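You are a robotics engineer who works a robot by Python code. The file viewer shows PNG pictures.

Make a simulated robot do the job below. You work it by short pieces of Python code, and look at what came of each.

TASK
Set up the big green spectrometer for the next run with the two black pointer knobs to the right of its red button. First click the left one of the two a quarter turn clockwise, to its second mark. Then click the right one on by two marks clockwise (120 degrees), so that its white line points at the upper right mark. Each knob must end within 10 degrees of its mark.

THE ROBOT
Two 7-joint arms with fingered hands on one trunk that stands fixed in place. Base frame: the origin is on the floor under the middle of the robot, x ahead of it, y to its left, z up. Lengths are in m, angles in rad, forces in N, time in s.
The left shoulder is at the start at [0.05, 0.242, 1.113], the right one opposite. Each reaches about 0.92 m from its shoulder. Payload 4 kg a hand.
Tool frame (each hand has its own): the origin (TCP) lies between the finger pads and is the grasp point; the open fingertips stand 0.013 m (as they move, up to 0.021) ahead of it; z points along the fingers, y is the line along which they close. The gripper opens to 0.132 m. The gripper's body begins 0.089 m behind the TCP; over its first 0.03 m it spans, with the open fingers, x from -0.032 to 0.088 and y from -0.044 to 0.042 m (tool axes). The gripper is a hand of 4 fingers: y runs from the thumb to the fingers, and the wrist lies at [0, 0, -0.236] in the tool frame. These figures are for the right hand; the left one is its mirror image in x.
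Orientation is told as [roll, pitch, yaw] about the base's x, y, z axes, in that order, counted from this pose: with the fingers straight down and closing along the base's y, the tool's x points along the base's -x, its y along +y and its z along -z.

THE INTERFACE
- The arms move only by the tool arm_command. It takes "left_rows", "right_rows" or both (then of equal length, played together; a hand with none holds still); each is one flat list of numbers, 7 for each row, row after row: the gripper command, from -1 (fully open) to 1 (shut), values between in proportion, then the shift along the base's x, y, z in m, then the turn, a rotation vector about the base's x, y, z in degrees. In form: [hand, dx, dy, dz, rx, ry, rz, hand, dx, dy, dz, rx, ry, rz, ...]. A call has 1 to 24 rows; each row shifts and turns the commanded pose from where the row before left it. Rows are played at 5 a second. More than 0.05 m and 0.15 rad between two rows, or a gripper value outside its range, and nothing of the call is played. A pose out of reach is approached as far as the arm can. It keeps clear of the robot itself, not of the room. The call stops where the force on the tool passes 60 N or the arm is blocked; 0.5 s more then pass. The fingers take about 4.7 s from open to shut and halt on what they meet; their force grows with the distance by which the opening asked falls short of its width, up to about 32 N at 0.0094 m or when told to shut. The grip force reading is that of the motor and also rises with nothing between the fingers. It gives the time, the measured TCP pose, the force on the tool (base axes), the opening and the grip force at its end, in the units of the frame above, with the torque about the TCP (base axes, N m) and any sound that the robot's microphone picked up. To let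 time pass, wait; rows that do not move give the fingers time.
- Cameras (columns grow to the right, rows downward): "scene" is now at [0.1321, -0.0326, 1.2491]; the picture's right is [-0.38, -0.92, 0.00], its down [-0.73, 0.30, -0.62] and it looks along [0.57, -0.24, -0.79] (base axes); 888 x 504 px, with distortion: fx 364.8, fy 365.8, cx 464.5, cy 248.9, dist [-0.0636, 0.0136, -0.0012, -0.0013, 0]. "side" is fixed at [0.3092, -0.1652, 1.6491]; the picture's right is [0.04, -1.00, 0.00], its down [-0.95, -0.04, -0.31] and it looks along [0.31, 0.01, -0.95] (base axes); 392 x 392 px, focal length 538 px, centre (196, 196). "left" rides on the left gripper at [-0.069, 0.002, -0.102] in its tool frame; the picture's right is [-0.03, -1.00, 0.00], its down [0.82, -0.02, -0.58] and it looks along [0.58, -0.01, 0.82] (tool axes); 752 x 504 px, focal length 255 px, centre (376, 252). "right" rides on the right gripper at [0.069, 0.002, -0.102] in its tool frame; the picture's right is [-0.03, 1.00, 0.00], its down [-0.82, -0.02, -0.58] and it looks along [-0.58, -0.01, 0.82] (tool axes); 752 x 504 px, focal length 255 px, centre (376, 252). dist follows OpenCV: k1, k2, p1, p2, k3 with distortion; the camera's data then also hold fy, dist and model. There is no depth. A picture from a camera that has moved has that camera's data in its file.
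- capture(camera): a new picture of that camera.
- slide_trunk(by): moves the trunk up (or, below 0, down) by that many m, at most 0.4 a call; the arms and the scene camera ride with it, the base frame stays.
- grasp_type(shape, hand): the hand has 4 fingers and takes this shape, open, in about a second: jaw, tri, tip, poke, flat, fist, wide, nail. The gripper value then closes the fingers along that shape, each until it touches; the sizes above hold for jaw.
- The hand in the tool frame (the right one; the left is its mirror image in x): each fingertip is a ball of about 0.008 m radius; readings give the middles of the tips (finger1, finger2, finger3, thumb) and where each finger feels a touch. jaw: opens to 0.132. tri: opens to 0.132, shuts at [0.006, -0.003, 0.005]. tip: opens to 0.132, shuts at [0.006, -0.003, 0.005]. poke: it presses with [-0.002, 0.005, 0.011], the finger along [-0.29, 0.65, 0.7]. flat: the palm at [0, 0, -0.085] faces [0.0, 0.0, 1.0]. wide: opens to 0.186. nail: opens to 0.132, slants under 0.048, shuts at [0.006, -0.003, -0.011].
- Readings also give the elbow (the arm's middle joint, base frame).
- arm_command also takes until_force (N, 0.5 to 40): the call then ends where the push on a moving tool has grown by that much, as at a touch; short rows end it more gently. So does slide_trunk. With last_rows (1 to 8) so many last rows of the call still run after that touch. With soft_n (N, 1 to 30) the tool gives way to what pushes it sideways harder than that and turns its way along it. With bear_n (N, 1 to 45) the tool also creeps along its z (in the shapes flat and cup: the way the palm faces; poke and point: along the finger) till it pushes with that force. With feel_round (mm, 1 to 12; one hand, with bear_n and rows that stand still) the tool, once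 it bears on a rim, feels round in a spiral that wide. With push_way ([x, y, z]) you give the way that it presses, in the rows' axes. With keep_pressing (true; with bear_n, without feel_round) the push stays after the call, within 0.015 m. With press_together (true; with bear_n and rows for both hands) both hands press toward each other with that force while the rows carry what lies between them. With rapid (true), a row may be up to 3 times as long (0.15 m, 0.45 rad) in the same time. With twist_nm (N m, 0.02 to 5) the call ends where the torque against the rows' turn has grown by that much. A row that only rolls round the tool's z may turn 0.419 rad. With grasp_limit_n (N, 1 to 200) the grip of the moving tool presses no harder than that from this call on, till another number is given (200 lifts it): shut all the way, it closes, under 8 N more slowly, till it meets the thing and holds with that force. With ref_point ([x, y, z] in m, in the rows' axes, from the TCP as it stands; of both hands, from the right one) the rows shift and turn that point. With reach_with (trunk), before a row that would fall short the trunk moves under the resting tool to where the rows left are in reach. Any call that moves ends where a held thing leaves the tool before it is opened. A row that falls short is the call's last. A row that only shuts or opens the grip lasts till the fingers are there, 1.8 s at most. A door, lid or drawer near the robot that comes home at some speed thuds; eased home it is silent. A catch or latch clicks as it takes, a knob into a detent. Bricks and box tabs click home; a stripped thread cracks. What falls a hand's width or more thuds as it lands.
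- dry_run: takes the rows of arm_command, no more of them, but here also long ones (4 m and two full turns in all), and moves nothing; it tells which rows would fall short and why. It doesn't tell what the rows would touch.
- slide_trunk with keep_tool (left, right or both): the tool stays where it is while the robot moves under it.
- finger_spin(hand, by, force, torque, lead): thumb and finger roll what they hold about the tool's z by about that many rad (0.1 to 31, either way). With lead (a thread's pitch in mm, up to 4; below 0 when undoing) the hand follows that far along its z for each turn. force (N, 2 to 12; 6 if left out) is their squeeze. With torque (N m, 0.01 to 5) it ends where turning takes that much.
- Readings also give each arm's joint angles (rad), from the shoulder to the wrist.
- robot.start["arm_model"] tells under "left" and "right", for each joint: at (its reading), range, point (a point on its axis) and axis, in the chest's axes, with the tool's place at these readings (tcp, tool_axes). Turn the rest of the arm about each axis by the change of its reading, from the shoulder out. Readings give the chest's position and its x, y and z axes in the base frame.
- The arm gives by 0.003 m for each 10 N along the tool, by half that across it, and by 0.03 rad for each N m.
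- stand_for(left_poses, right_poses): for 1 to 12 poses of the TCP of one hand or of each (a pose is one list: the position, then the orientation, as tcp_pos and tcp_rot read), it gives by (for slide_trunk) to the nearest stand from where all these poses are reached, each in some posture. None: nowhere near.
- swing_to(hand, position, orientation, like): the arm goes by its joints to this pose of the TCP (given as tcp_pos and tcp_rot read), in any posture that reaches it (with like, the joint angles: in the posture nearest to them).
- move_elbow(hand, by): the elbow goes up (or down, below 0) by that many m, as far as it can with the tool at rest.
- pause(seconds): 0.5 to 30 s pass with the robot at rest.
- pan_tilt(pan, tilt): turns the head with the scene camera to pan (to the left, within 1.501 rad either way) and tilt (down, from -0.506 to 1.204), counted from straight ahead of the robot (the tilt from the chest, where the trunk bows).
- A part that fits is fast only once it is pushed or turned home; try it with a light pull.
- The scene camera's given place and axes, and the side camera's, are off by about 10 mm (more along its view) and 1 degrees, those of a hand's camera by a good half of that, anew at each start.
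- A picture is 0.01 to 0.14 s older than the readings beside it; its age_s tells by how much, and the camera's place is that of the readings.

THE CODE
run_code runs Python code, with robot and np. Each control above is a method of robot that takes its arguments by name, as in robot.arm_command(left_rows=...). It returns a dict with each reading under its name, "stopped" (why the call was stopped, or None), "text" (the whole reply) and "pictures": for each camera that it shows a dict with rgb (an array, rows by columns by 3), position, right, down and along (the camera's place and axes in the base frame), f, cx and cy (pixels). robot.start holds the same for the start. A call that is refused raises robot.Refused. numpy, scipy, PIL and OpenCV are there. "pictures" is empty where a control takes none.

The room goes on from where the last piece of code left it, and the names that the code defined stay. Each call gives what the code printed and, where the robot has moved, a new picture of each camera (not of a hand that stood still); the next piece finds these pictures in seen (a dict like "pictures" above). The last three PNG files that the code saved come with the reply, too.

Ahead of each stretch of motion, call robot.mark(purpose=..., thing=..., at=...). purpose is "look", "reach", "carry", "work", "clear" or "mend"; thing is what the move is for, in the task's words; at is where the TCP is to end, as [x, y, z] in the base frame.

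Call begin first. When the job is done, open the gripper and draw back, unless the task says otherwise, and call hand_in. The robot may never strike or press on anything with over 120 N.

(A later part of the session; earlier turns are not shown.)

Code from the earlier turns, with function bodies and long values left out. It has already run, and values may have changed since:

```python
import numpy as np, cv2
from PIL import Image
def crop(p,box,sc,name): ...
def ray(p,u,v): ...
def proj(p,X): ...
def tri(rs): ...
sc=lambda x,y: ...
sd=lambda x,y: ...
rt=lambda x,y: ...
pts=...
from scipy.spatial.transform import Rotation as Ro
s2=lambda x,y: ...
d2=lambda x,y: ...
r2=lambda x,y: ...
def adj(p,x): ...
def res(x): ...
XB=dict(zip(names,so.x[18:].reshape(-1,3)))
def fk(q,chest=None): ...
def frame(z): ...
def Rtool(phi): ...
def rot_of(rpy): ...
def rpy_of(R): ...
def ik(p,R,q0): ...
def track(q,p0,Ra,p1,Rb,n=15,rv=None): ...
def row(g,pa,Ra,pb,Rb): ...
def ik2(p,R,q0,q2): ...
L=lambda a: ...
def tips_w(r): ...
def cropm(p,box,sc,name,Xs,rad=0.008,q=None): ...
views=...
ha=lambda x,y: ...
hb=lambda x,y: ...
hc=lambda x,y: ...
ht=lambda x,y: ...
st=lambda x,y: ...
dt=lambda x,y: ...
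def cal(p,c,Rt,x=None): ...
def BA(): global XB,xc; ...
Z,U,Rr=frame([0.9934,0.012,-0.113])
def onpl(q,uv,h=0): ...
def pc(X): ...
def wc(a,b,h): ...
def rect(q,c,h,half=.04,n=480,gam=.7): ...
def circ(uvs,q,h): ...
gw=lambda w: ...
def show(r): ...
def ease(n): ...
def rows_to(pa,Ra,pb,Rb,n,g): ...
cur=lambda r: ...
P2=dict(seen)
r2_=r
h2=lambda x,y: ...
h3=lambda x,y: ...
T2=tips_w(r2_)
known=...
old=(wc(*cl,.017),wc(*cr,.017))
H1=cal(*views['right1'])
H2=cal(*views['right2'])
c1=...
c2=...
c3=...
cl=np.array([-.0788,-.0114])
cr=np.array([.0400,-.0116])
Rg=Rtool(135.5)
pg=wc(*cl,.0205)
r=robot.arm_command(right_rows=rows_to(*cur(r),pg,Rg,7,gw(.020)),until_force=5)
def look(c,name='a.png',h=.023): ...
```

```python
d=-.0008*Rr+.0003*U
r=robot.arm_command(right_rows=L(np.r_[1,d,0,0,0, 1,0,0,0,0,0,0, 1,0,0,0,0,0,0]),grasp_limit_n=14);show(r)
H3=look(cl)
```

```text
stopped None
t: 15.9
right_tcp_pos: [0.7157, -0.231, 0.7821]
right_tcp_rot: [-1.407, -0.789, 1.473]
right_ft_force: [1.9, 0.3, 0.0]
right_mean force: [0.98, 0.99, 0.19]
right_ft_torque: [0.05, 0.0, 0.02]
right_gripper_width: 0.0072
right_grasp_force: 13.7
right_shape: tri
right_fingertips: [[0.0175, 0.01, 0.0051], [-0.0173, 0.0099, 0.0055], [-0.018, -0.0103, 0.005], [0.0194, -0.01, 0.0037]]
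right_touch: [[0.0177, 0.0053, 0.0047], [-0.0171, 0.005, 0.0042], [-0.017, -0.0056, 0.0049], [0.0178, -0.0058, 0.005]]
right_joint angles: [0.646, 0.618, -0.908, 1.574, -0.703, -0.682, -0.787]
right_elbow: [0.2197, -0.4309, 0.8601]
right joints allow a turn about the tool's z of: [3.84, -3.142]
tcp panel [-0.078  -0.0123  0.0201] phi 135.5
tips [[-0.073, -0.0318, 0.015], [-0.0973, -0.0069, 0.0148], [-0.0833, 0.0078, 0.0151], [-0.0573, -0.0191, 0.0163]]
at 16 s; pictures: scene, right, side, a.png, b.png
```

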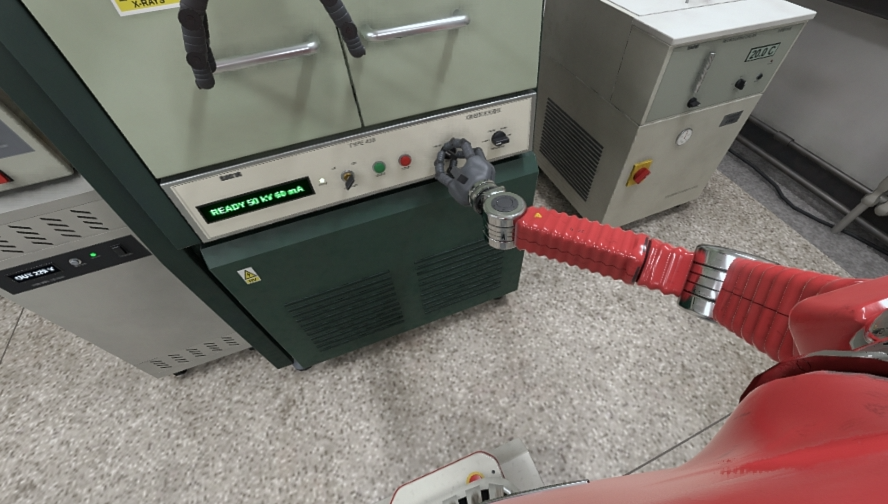

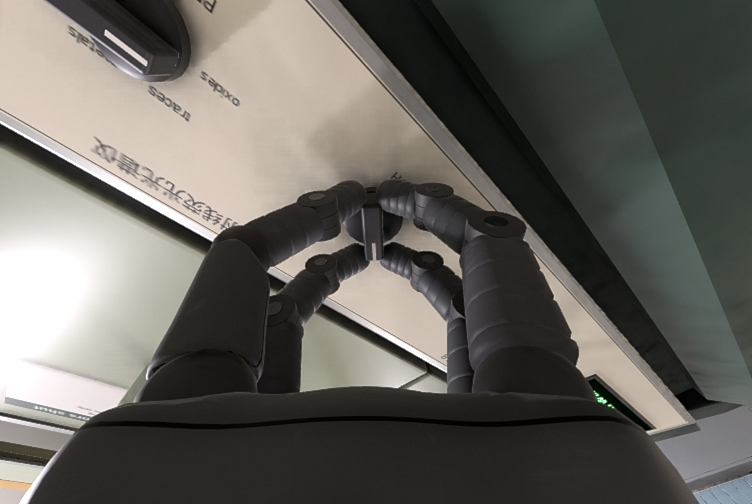

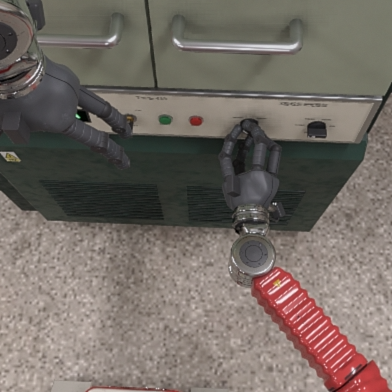

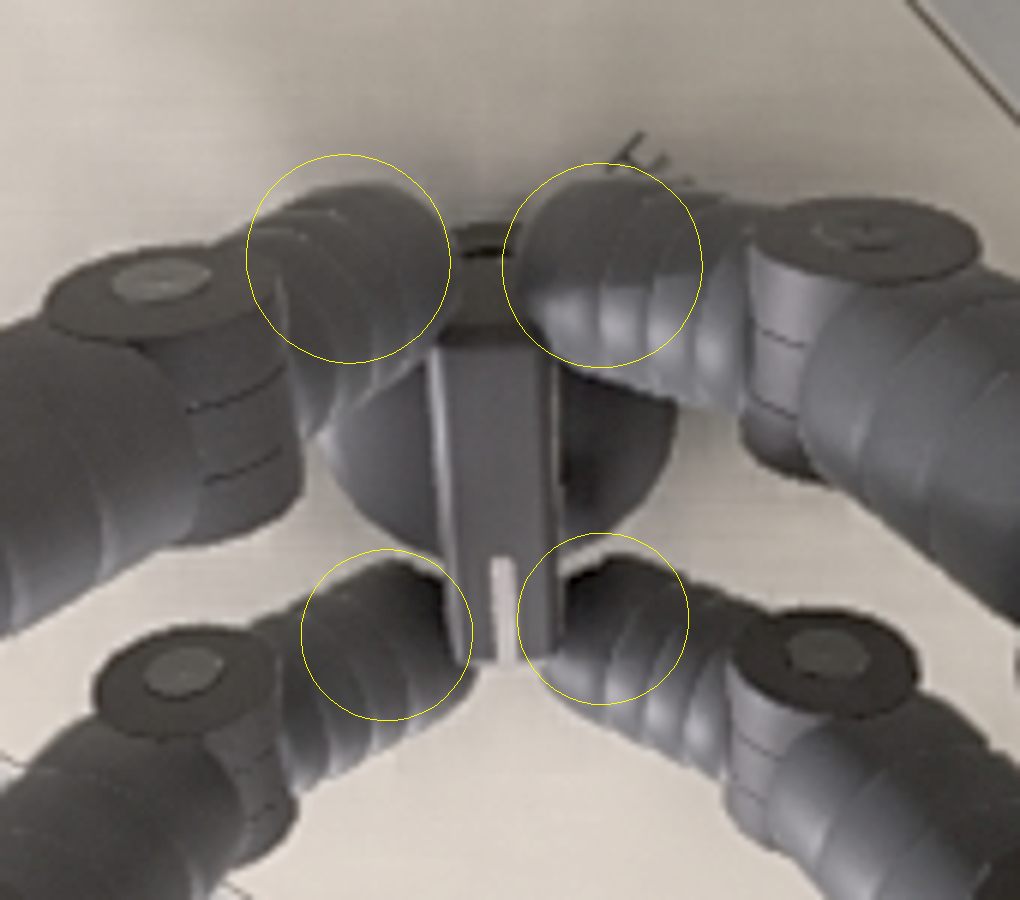

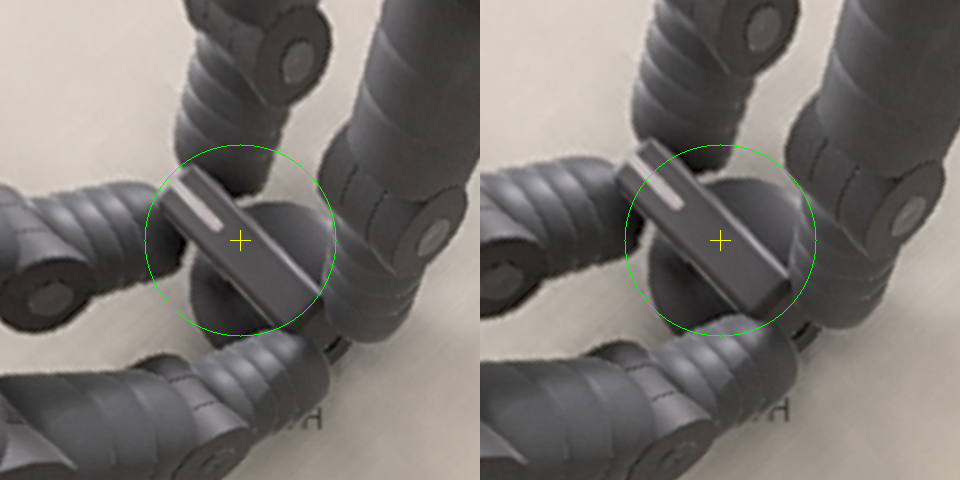

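```python
p,R=cur(r)
robot.mark(purpose="work",thing="left black pointer knob",at=L(p))
r=robot.arm_command(right_rows=rows_to(p,R,p,Ro.from_rotvec(Z*np.radians(90)).as_matrix()@R,16,1),twist_nm=0.8);show(r)
H3=look(cl)
```

```text
stopped None
t: 19.4
right_tcp_pos: [0.7153, -0.2304, 0.782]
right_tcp_rot: [1.419, -0.775, -1.454]
right_ft_force: [0.4, 0.1, 0.4]
right_ft_torque: [0.0, -0.07, -0.08]
right_gripper_width: 0.0071
right_grasp_force: 13.8
right_shape: tri
right_fingertips: [[0.0175, 0.01, 0.0051], [-0.0173, 0.0099, 0.0055], [-0.018, -0.0103, 0.005], [0.0194, -0.01, 0.0037]]
right_touch: [[0.017, 0.0053, 0.0047], [-0.0169, 0.0043, 0.0047], [-0.0169, -0.0049, 0.005], [0.0169, -0.005, 0.0042]]
right_joint angles: [0.386, 0.291, -0.361, 1.567, -0.571, -0.422, 0.148]
right_elbow: [0.1692, -0.3353, 0.7922]
right joints allow a turn about the tool's z of: [2.269, -4.712]
heard: click
tcp panel [-0.0786 -0.0124  0.0205] phi 225.3
tips [[-0.0981, -0.0176, 0.0153], [-0.0733, 0.0068, 0.0151], [-0.0586, -0.007, 0.0156], [-0.0854, -0.0331, 0.0167]]
at 19 s; pictures: scene, right, side, a.png, b.png
```

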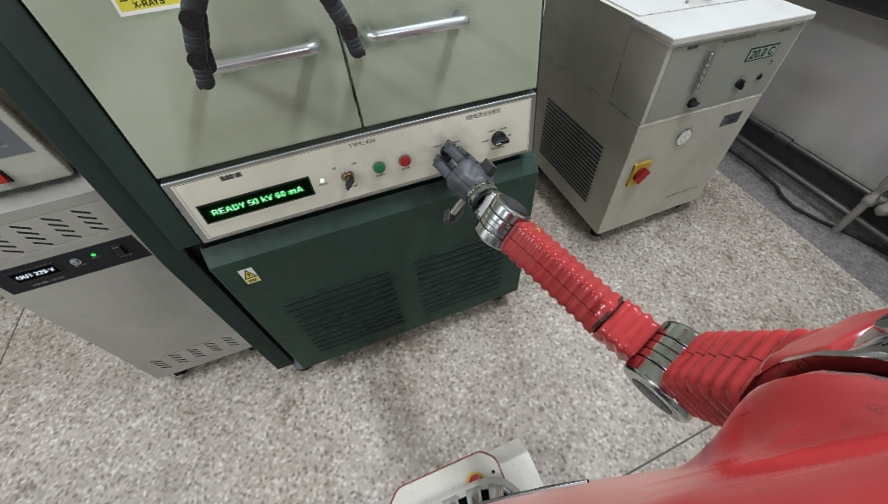

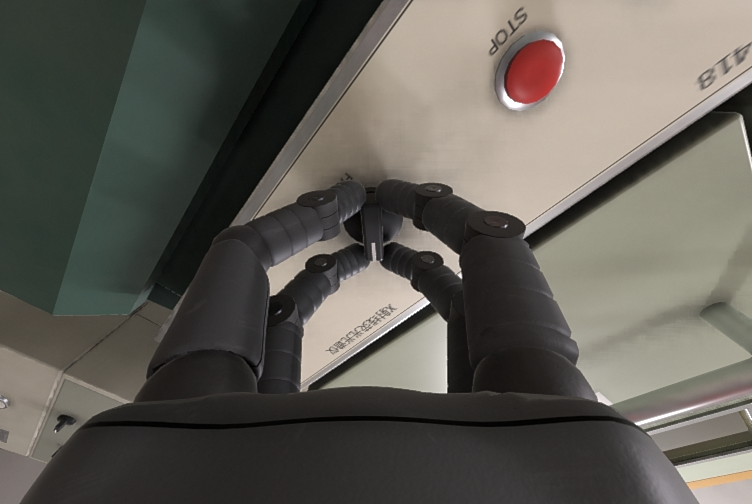

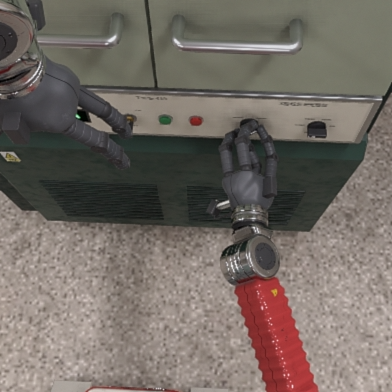

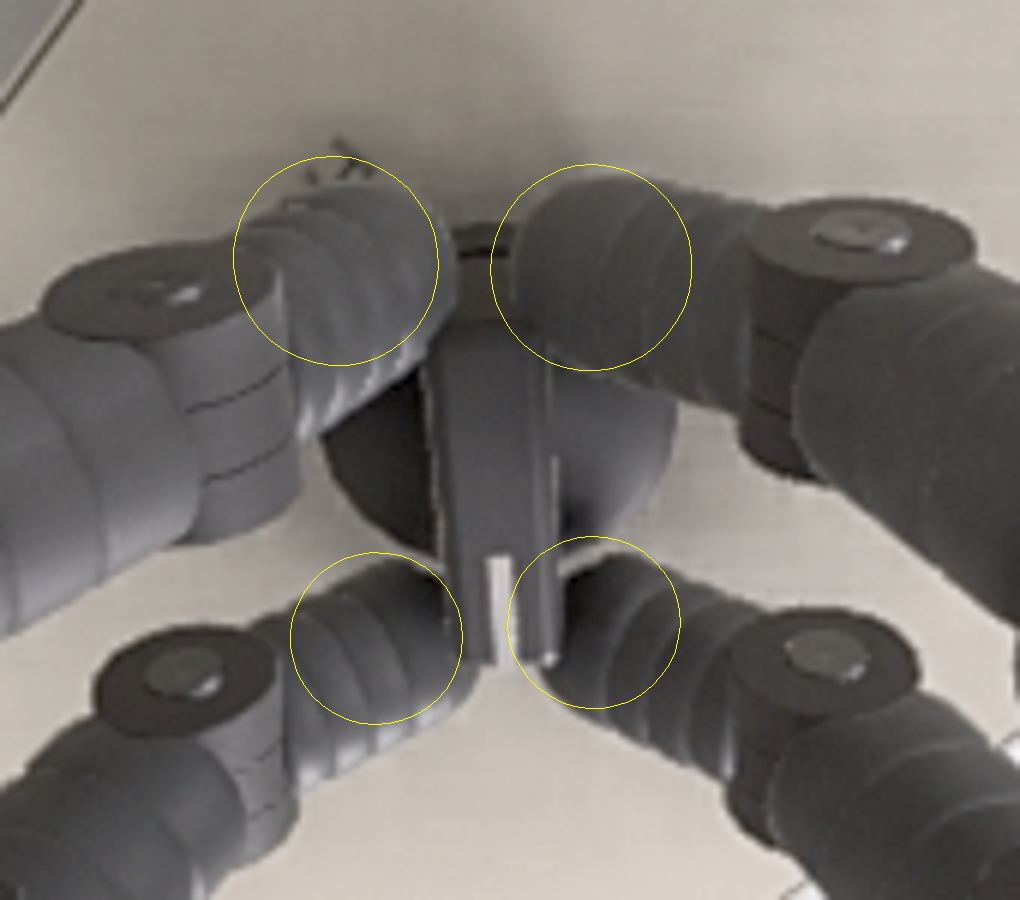

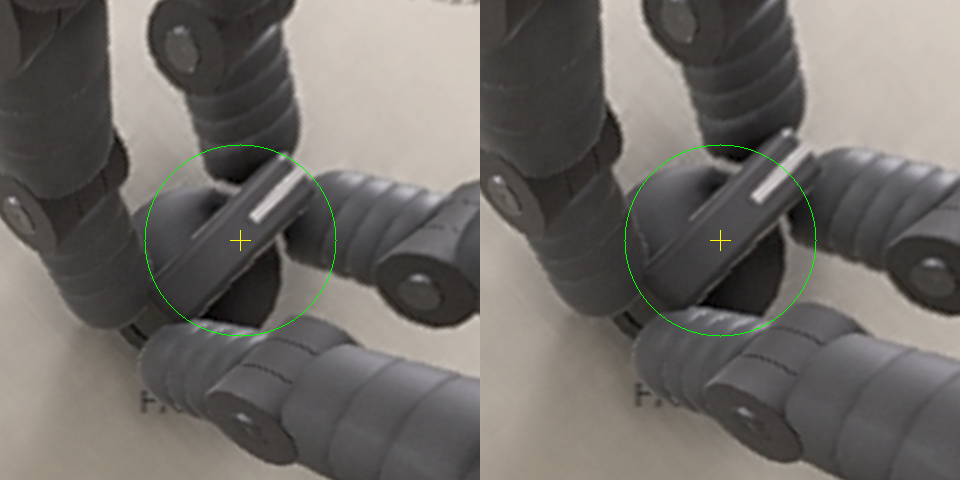

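```python
p,R=cur(r);g=gw(.023)
rows=[g,0,0,0,0,0,0]
for s in (.004,.008,.010,.009): rows+=[g,*(-s*Z),0,0,0]
pa=p-.031*Z;Rg=Rtool(90.3);pg=wc(.0402,-.0121,.048)
w=np.r_[.35,.7,np.ones(15),.7,.35];w/=w.sum()
bump=np.diff(.012*np.sin(np.pi*np.linspace(0,1,20)**.75));e=np.diff(ease(19))
rv=np.degrees(Ro.from_matrix(Rg@R.T).as_rotvec());print(rv,rv@Z*w.max())
for k in range(19): rows+=[g,*((pg-pa)*e[k]-bump[k]*Z),*(rv*w[k])]
chk=[g,*(-.031*Z),0,0,0,g,*(pg-pa),*rv,g,*(.0275*Z),0,0,0,g,0,0,0,*(120*Z),g,*(-.13*Z),0,0,0]
t=robot.dry_run(right_rows=L(chk))['text'];print(t)
if 'would fall short:' not in t:
    robot.mark(purpose="clear",thing="left black pointer knob",at=L(pa))
    r=robot.arm_command(right_rows=L(rows[:7]));print(r['stopped'],r['right_gripper_width'])
    if r['right_gripper_width']>.016:
        robot.mark(purpose="reach",thing="right black pointer knob",at=L(wc(*cr,.0205)))
        r=robot.arm_command(right_rows=L(rows[7:]));show(r)
        H4=look(cr)
        Image.fromarray(np.hstack([rect(H4,cl,.023),rect(H4,cr,.023),rect(H4,cr,.002)])).save('b.png')
```

```text
[-134.13715457   -1.35162815   14.97086137] -7.893345410867808
every row is in reach
right fingertips at the last pose, as now bent (base frame): [[0.591, -0.333, 0.787], [0.595, -0.351, 0.818], [0.594, -0.368, 0.808], [0.589, -0.35, 0.776]]
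None 0.0242
stopped None
t: 25.7
right_tcp_pos: [0.6886, -0.3489, 0.7865]
right_tcp_rot: [-1.458, -0.009, 1.583]
right_ft_force: [0.0, -0.3, -0.4]
right_ft_torque: [0.02, 0.0, 0.02]
right_gripper_width: 0.0241
right_grasp_force: 0.2
right_shape: tri
right_fingertips: [[0.0179, 0.0193, 0.0057], [-0.0176, 0.0197, 0.0044], [-0.0184, -0.0192, 0.0048], [0.0194, -0.0197, 0.0045]]
right_joint angles: [0.67, 0.927, -1.023, 1.625, -0.792, -0.614, -1.227]
right_elbow: [0.1872, -0.5052, 0.9225]
right joints allow a turn about the tool's z of: [5.934, -2.094]
tcp panel [ 0.0395 -0.0111  0.049 ] phi 90.5
tips [[0.0572, -0.0306, 0.0432], [0.0217, -0.0307, 0.0446], [0.0213, 0.0083, 0.0442], [0.0591, 0.0084, 0.0445]]
at 26 s; pictures: scene, right, side, a.png, b.png
```

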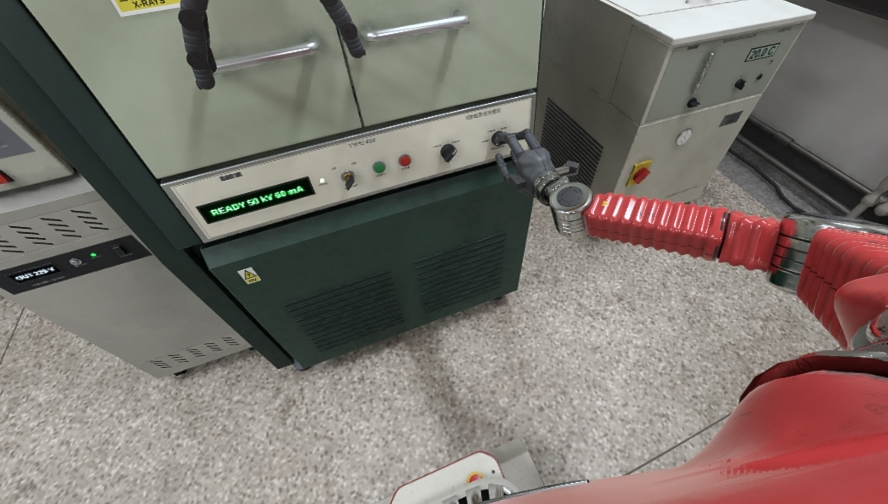

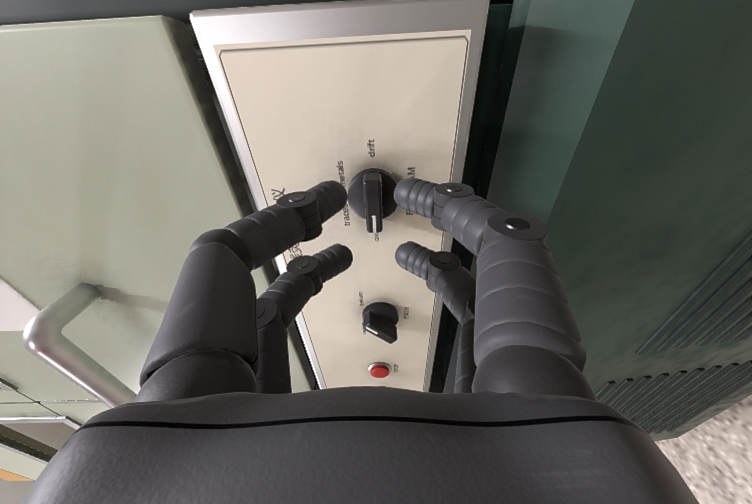

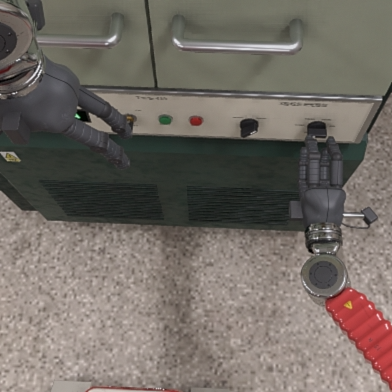

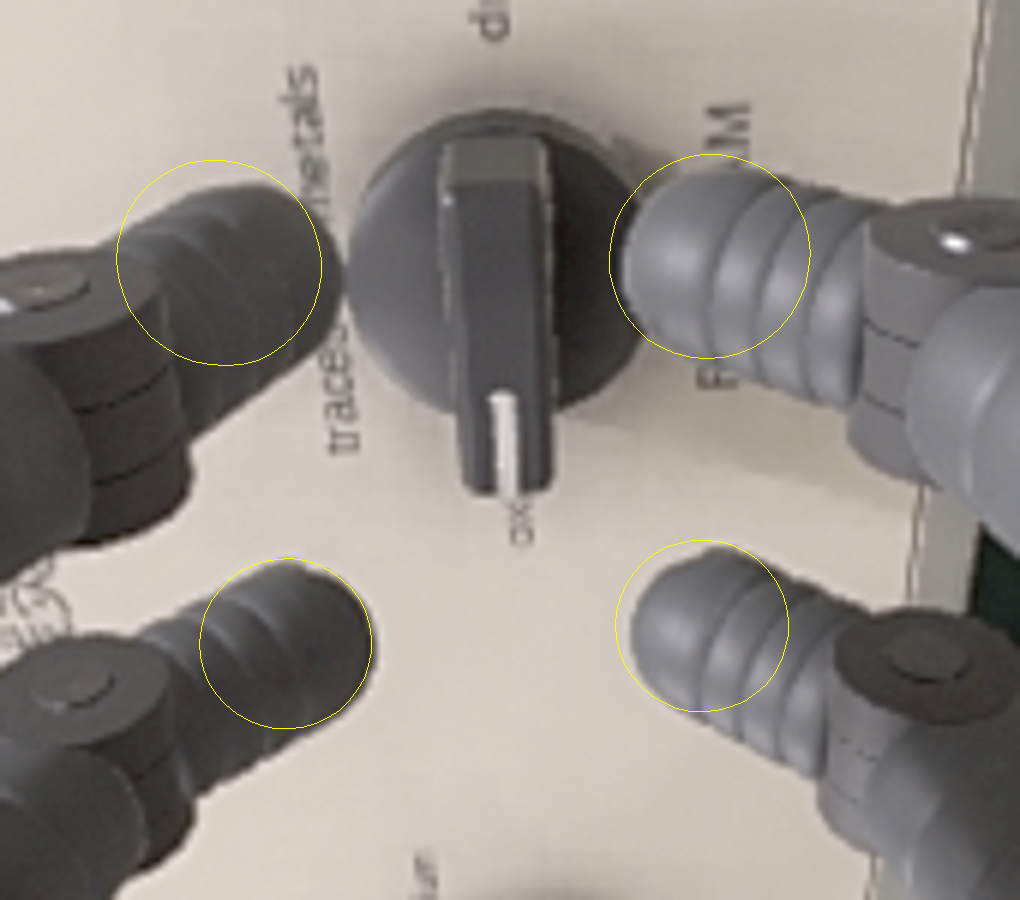

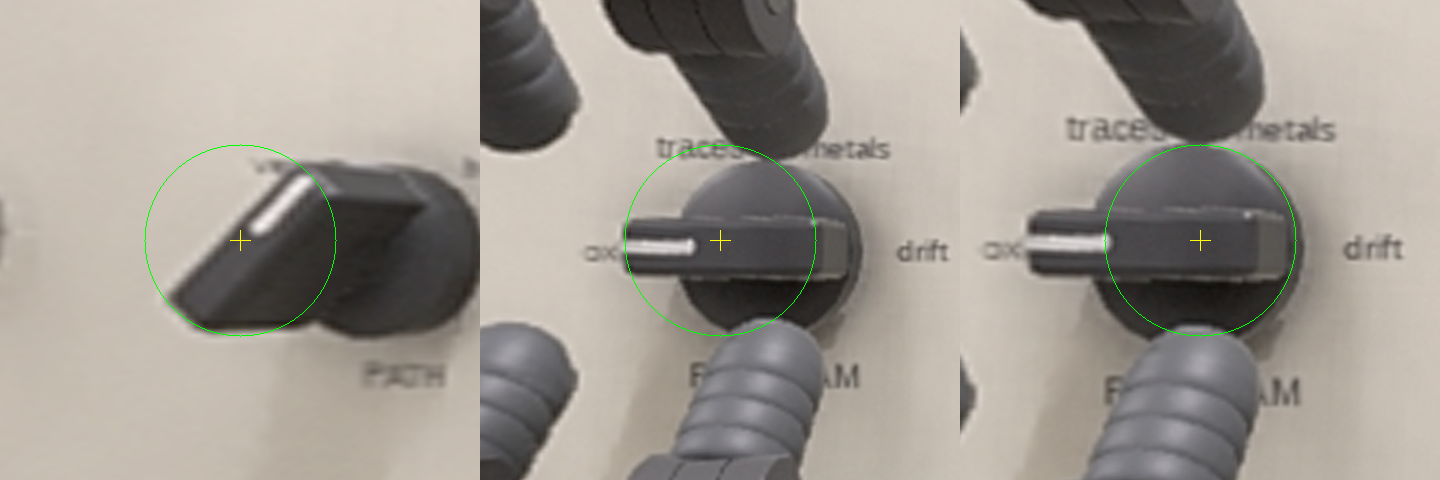

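```python
cr=np.array([.0402,-.0124]);Rg=Rtool(90.5);pg=wc(*cr,.0207)
robot.mark(purpose="reach",thing="right black pointer knob",at=L(pg))
r=robot.arm_command(right_rows=rows_to(*cur(r),pg,Rg,6,gw(.020)),until_force=5);show(r)
err=pg-cur(r)[0]
if r['stopped'] is None and np.linalg.norm(err)<.003:
    r=robot.arm_command(right_rows=L(np.r_[1,err*.6,0,0,0, 1,0,0,0,0,0,0, 1,0,0,0,0,0,0]),grasp_limit_n=14);show(r)
H5=look(cr)
```

```text
stopped None
t: 27.5
right_tcp_pos: [0.7177, -0.3498, 0.7823]
right_tcp_rot: [-1.456, -0.013, 1.584]
right_ft_force: [0.7, 0.5, -0.3]
right_ft_torque: [0.0, 0.0, 0.06]
right_gripper_width: 0.0211
right_grasp_force: 0.1
right_shape: tri
right_fingertips: [[0.0185, 0.0174, 0.0046], [-0.0185, 0.0171, 0.0051], [-0.0173, -0.0178, 0.0052], [0.0188, -0.018, 0.0048]]
right_joint angles: [0.714, 0.864, -1.018, 1.513, -0.808, -0.553, -1.218]
right_elbow: [0.2035, -0.4923, 0.916]
right joints allow a turn about the tool's z of: [6.109, -2.443]
tcp panel [ 0.0408 -0.012   0.0196] phi 90.7
tips [[0.059, -0.0296, 0.015], [0.022, -0.0289, 0.0146], [0.0237, 0.006, 0.0144], [0.0598, 0.0058, 0.0147]]
stopped None
t: 29.3
right_tcp_pos: [0.7176, -0.3494, 0.7826]
right_tcp_rot: [-1.456, -0.011, 1.584]
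right_ft_force: [1.5, -0.3, 2.1]
right_mean force: [1.38, -0.77, 0.93]
right_ft_torque: [-0.01, 0.02, -0.02]
right_gripper_width: 0.0062
right_grasp_force: 13.9
right_shape: tri
right_fingertips: [[0.0171, 0.0104, 0.0053], [-0.0181, 0.0085, 0.0052], [-0.0183, -0.0101, 0.0044], [0.0191, -0.0098, 0.0059]]
right_touch: [[0.0177, 0.0045, 0.0054], [-0.0168, 0.0048, 0.0042], [-0.0171, -0.0064, 0.0055], [0.0174, -0.0058, 0.0053]]
right_joint angles: [0.716, 0.864, -1.018, 1.515, -0.805, -0.557, -1.222]
right_elbow: [0.2035, -0.4923, 0.916]
right joints allow a turn about the tool's z of: [6.109, -2.443]
tcp panel [ 0.0404 -0.0117  0.0197] phi 90.6
tips [[0.0573, -0.0223, 0.0144], [0.0222, -0.02, 0.0146], [0.0222, -0.0014, 0.0153], [0.0596, -0.0021, 0.0138]]
at 29 s; pictures: scene, right, side, a.png, b.png
```

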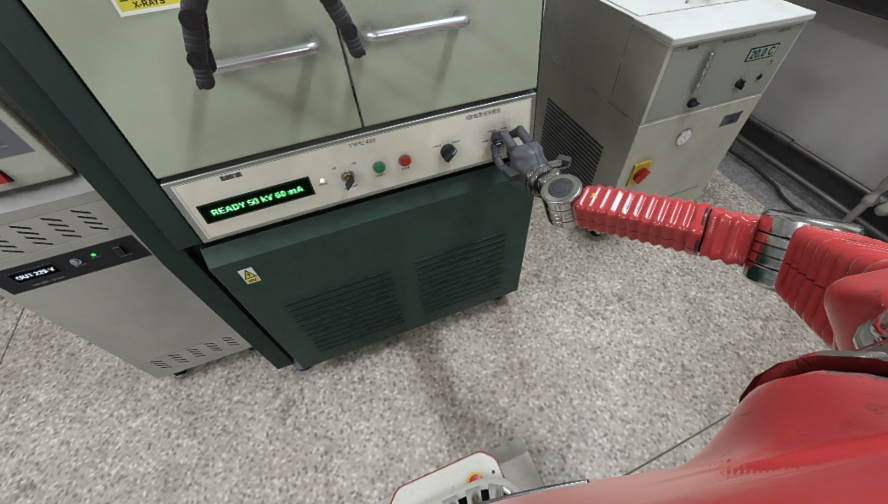

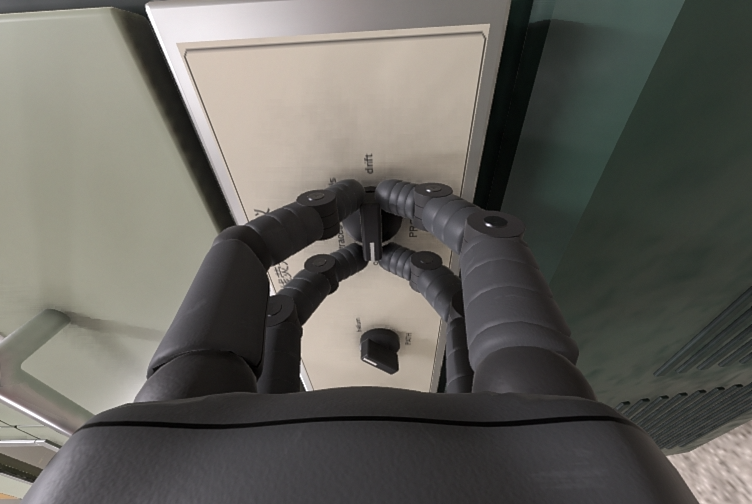

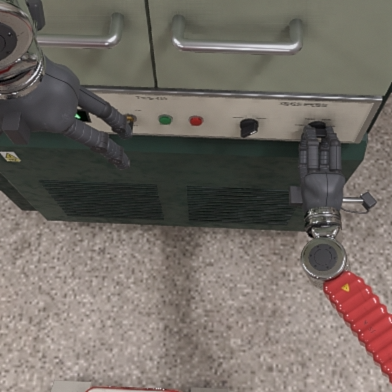

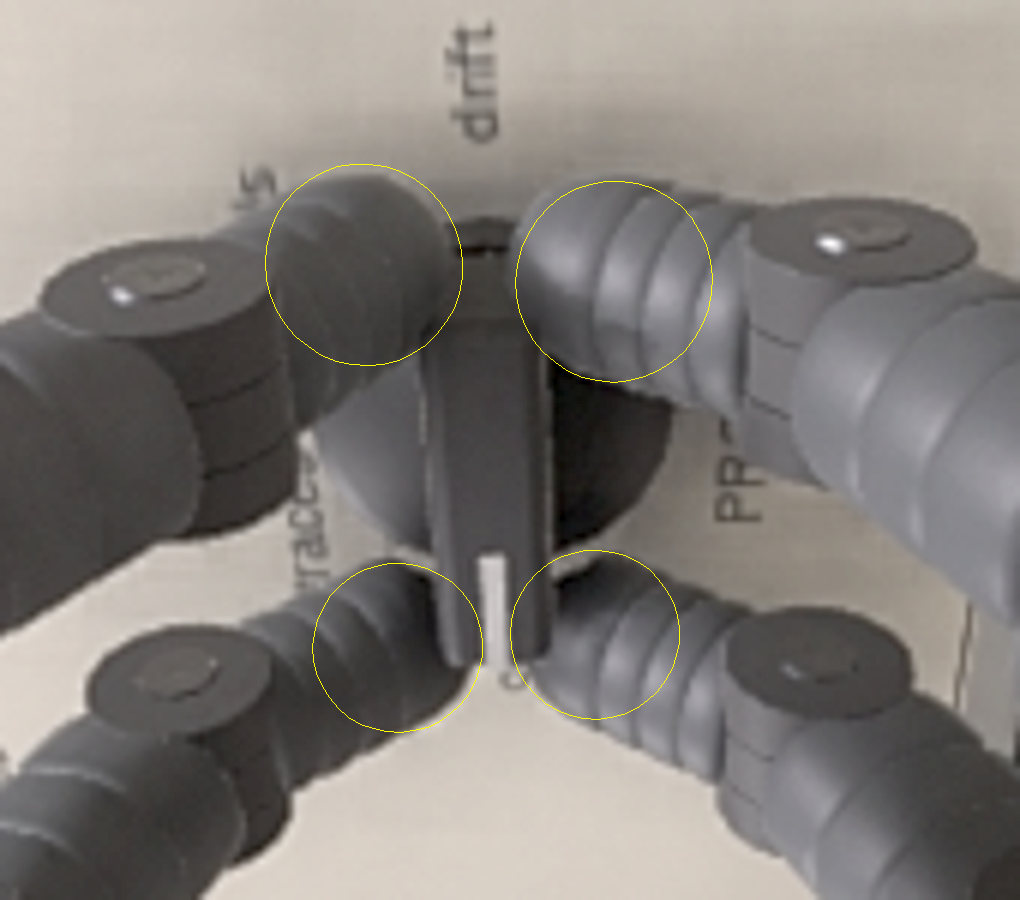

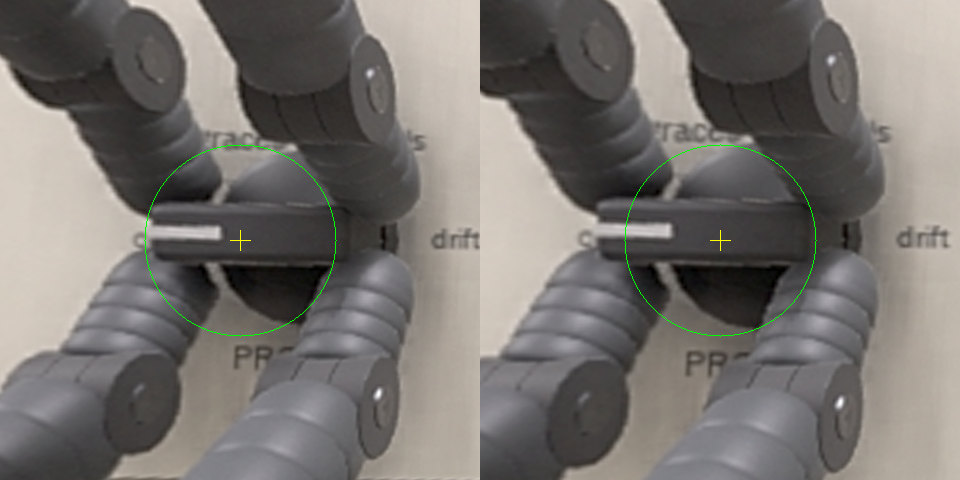

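```python
p,R=cur(r)
rows=rows_to(p,R,p+.0003*U-.0003*Z,Ro.from_rotvec(Z*np.radians(120)).as_matrix()@R,22,1)
t=robot.dry_run(right_rows=rows)['text'];print(t)
if 'would fall short:' not in t:
    robot.mark(purpose="work",thing="right black pointer knob",at=L(p))
    r=robot.arm_command(right_rows=rows,twist_nm=0.8);show(r)
    H5=look(cr)
```

```text
every row is in reach
right fingertips at the last pose, as now bent (base frame): [[0.72, -0.332, 0.771], [0.724, -0.351, 0.801], [0.723, -0.367, 0.791], [0.719, -0.348, 0.76]]
stopped None
t: 33.9
right_tcp_pos: [0.7164, -0.3493, 0.7821]
right_tcp_rot: [1.343, -1.028, -1.368]
right_ft_force: [2.0, -2.6, 3.5]
right_ft_torque: [-0.05, -0.11, -0.08]
right_gripper_width: 0.0051
right_grasp_force: 14.0
right_shape: tri
right_fingertips: [[0.0171, 0.0104, 0.0053], [-0.0185, 0.0101, 0.0053], [-0.0183, -0.0101, 0.0044], [0.0191, -0.0098, 0.0059]]
right_touch: [[0.0168, 0.0052, 0.0055], [-0.017, 0.0045, 0.0052], [-0.0171, -0.006, 0.0063], [0.0163, -0.0049, 0.0049]]
right_joint angles: [0.386, 0.548, -0.335, 1.518, -0.405, -0.293, -0.028]
right_elbow: [0.16, -0.4174, 0.8244]
right joints allow a turn about the tool's z of: [4.014, -4.538]
heard: click, click
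tcp panel [ 0.0403 -0.0123  0.0209] phi 210.5
tips [[0.0227, -0.0218, 0.0155], [0.041, 0.0087, 0.0155], [0.0583, -0.0017, 0.0165], [0.0391, -0.0338, 0.015]]
at 34 s; pictures: scene, right, side, a.png, b.png
```

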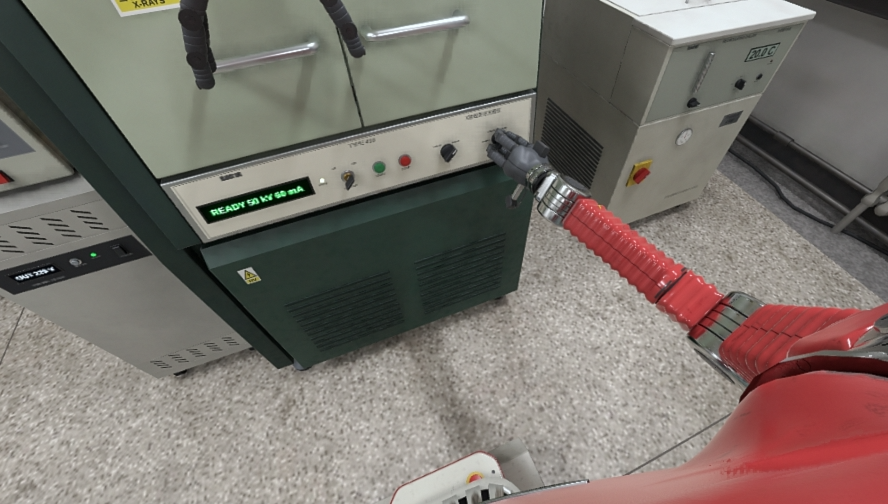

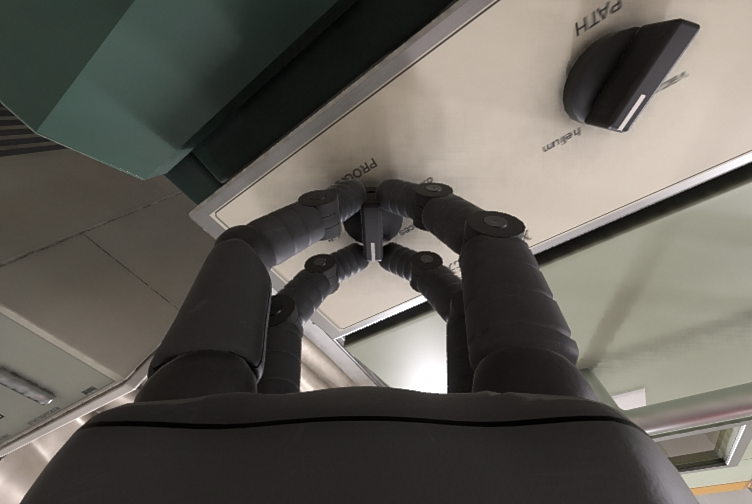

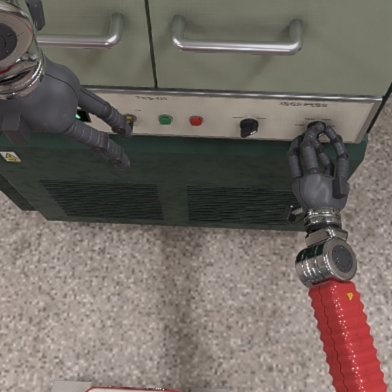

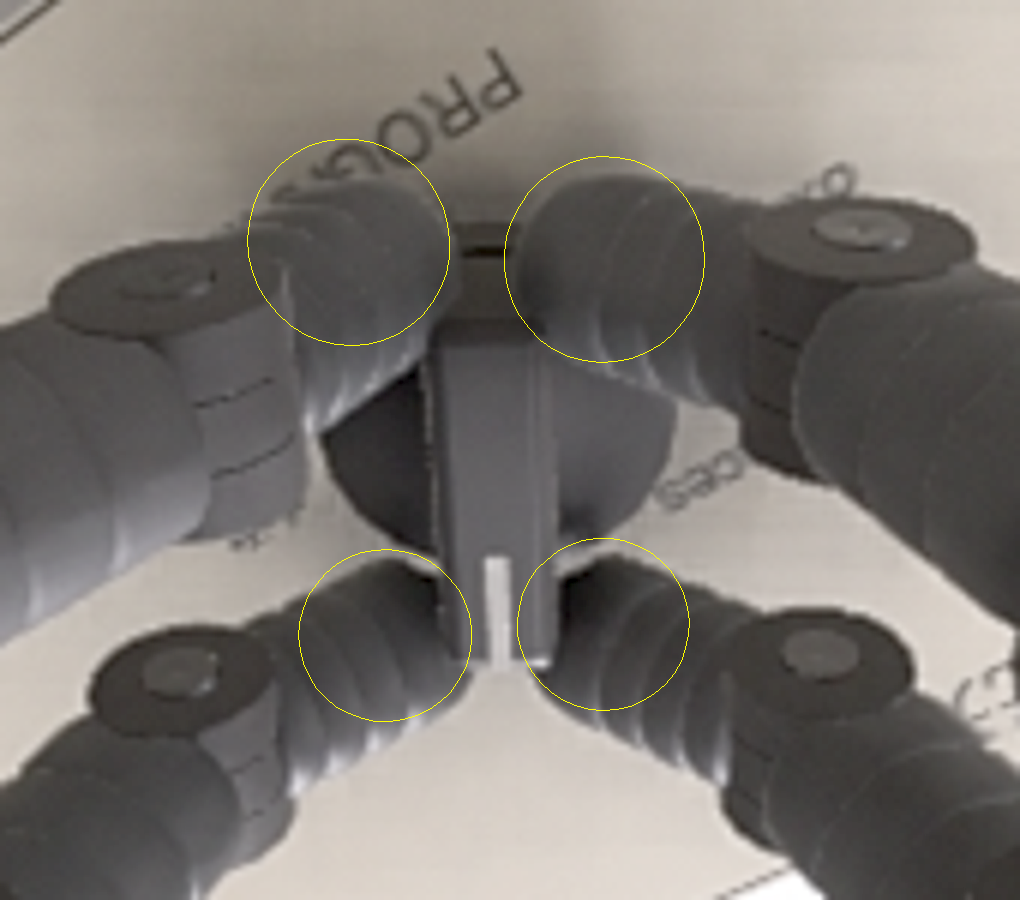

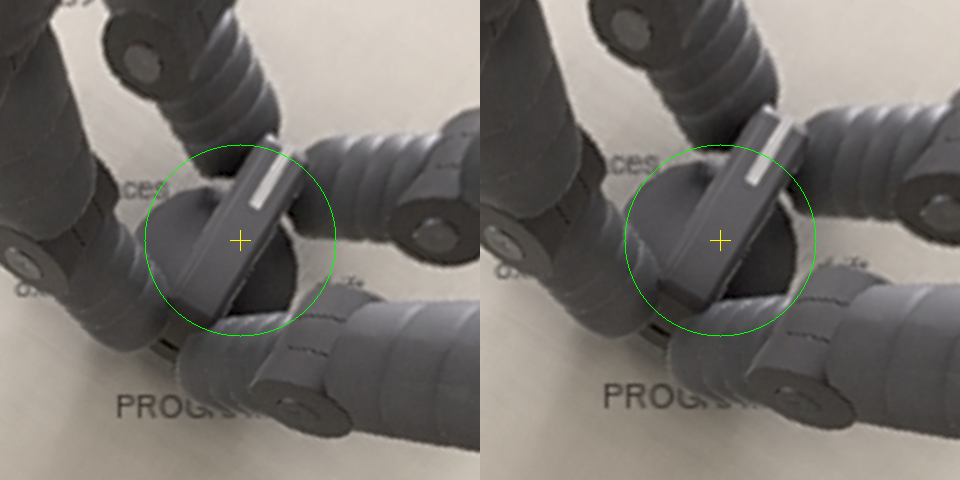

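```python
p,R=cur(r);pe=p-.13*Z
robot.mark(purpose="clear",thing="right black pointer knob",at=L(pe))
gs=np.r_[np.full(4,gw(.026)),np.full(16,-1.)]
r=robot.arm_command(right_rows=L([gw(.026),0,0,0,0,0,0])+rows_to(p,R,pe,R,20,gs));show(r)
Hf=cal(robot.capture(camera='right')['pictures']['right'],'right',rot_of(r['right_tcp_rot']))
ims=[rect(Hf,c,.023,gam=1) for c in (cl,cr)]
Image.fromarray(np.hstack(ims)).save('b.png')
```

```text
stopped None
t: 39.3
right_tcp_pos: [0.5887, -0.35, 0.7973]
right_tcp_rot: [1.342, -1.025, -1.365]
right_ft_force: [-0.2, 0.0, 0.3]
right_ft_torque: [-0.03, -0.01, -0.05]
right_gripper_width: 0.1302
right_grasp_force: 0.0
right_shape: tri
right_fingertips: [[0.0173, 0.0731, 0.0042], [-0.0176, 0.0737, 0.0046], [-0.0178, -0.074, 0.0053], [0.0191, -0.0737, 0.0058]]
right_joint angles: [-0.026, 0.653, -0.168, 1.962, -0.461, -0.4, 0.04]
right_elbow: [0.0413, -0.4516, 0.8262]
right joints allow a turn about the tool's z of: [3.665, -4.014]
tcp panel [ 0.0394 -0.0117  0.1495] phi 210.6
tips [[-0.0323, 0.0107, 0.145], [-0.015, 0.041, 0.1445], [0.1122, -0.0341, 0.1445], [0.0931, -0.0657, 0.1441]]
at 39 s; pictures: scene, right, side, b.png
```

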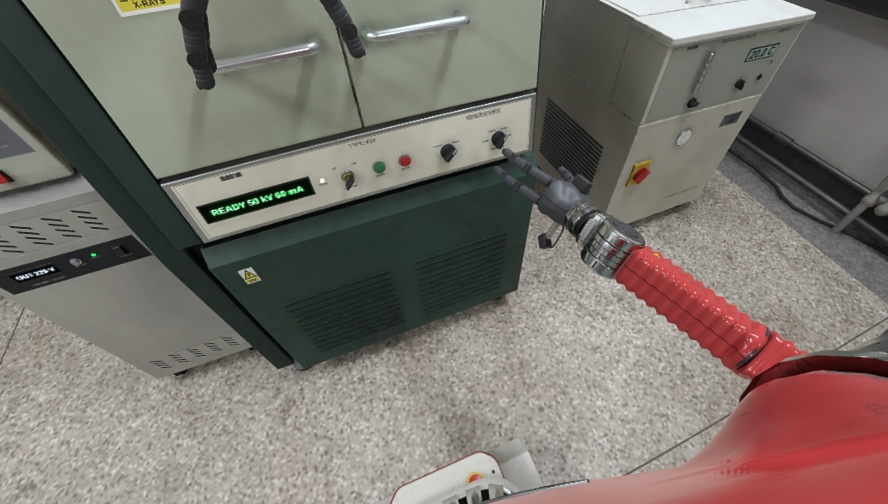

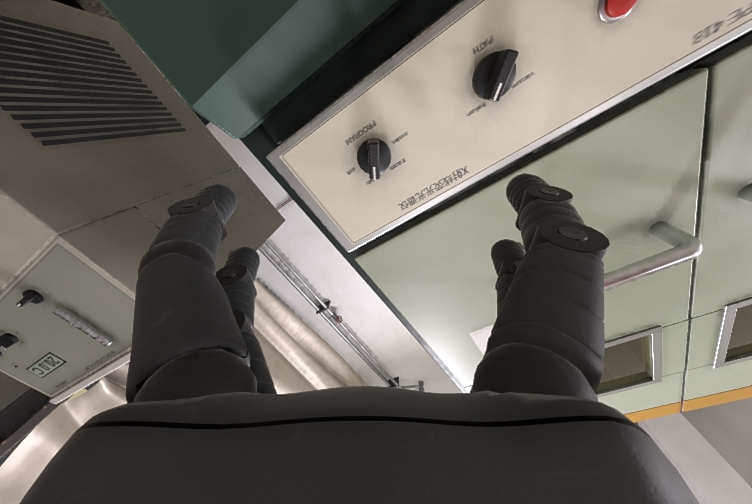

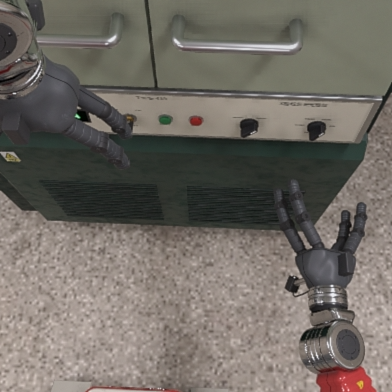

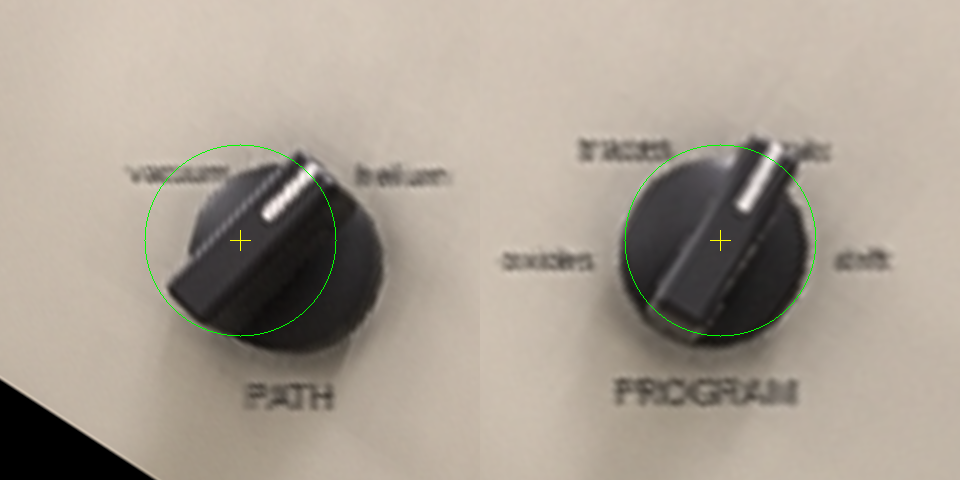

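Request:
hand_in()

```text
Handed in.
```

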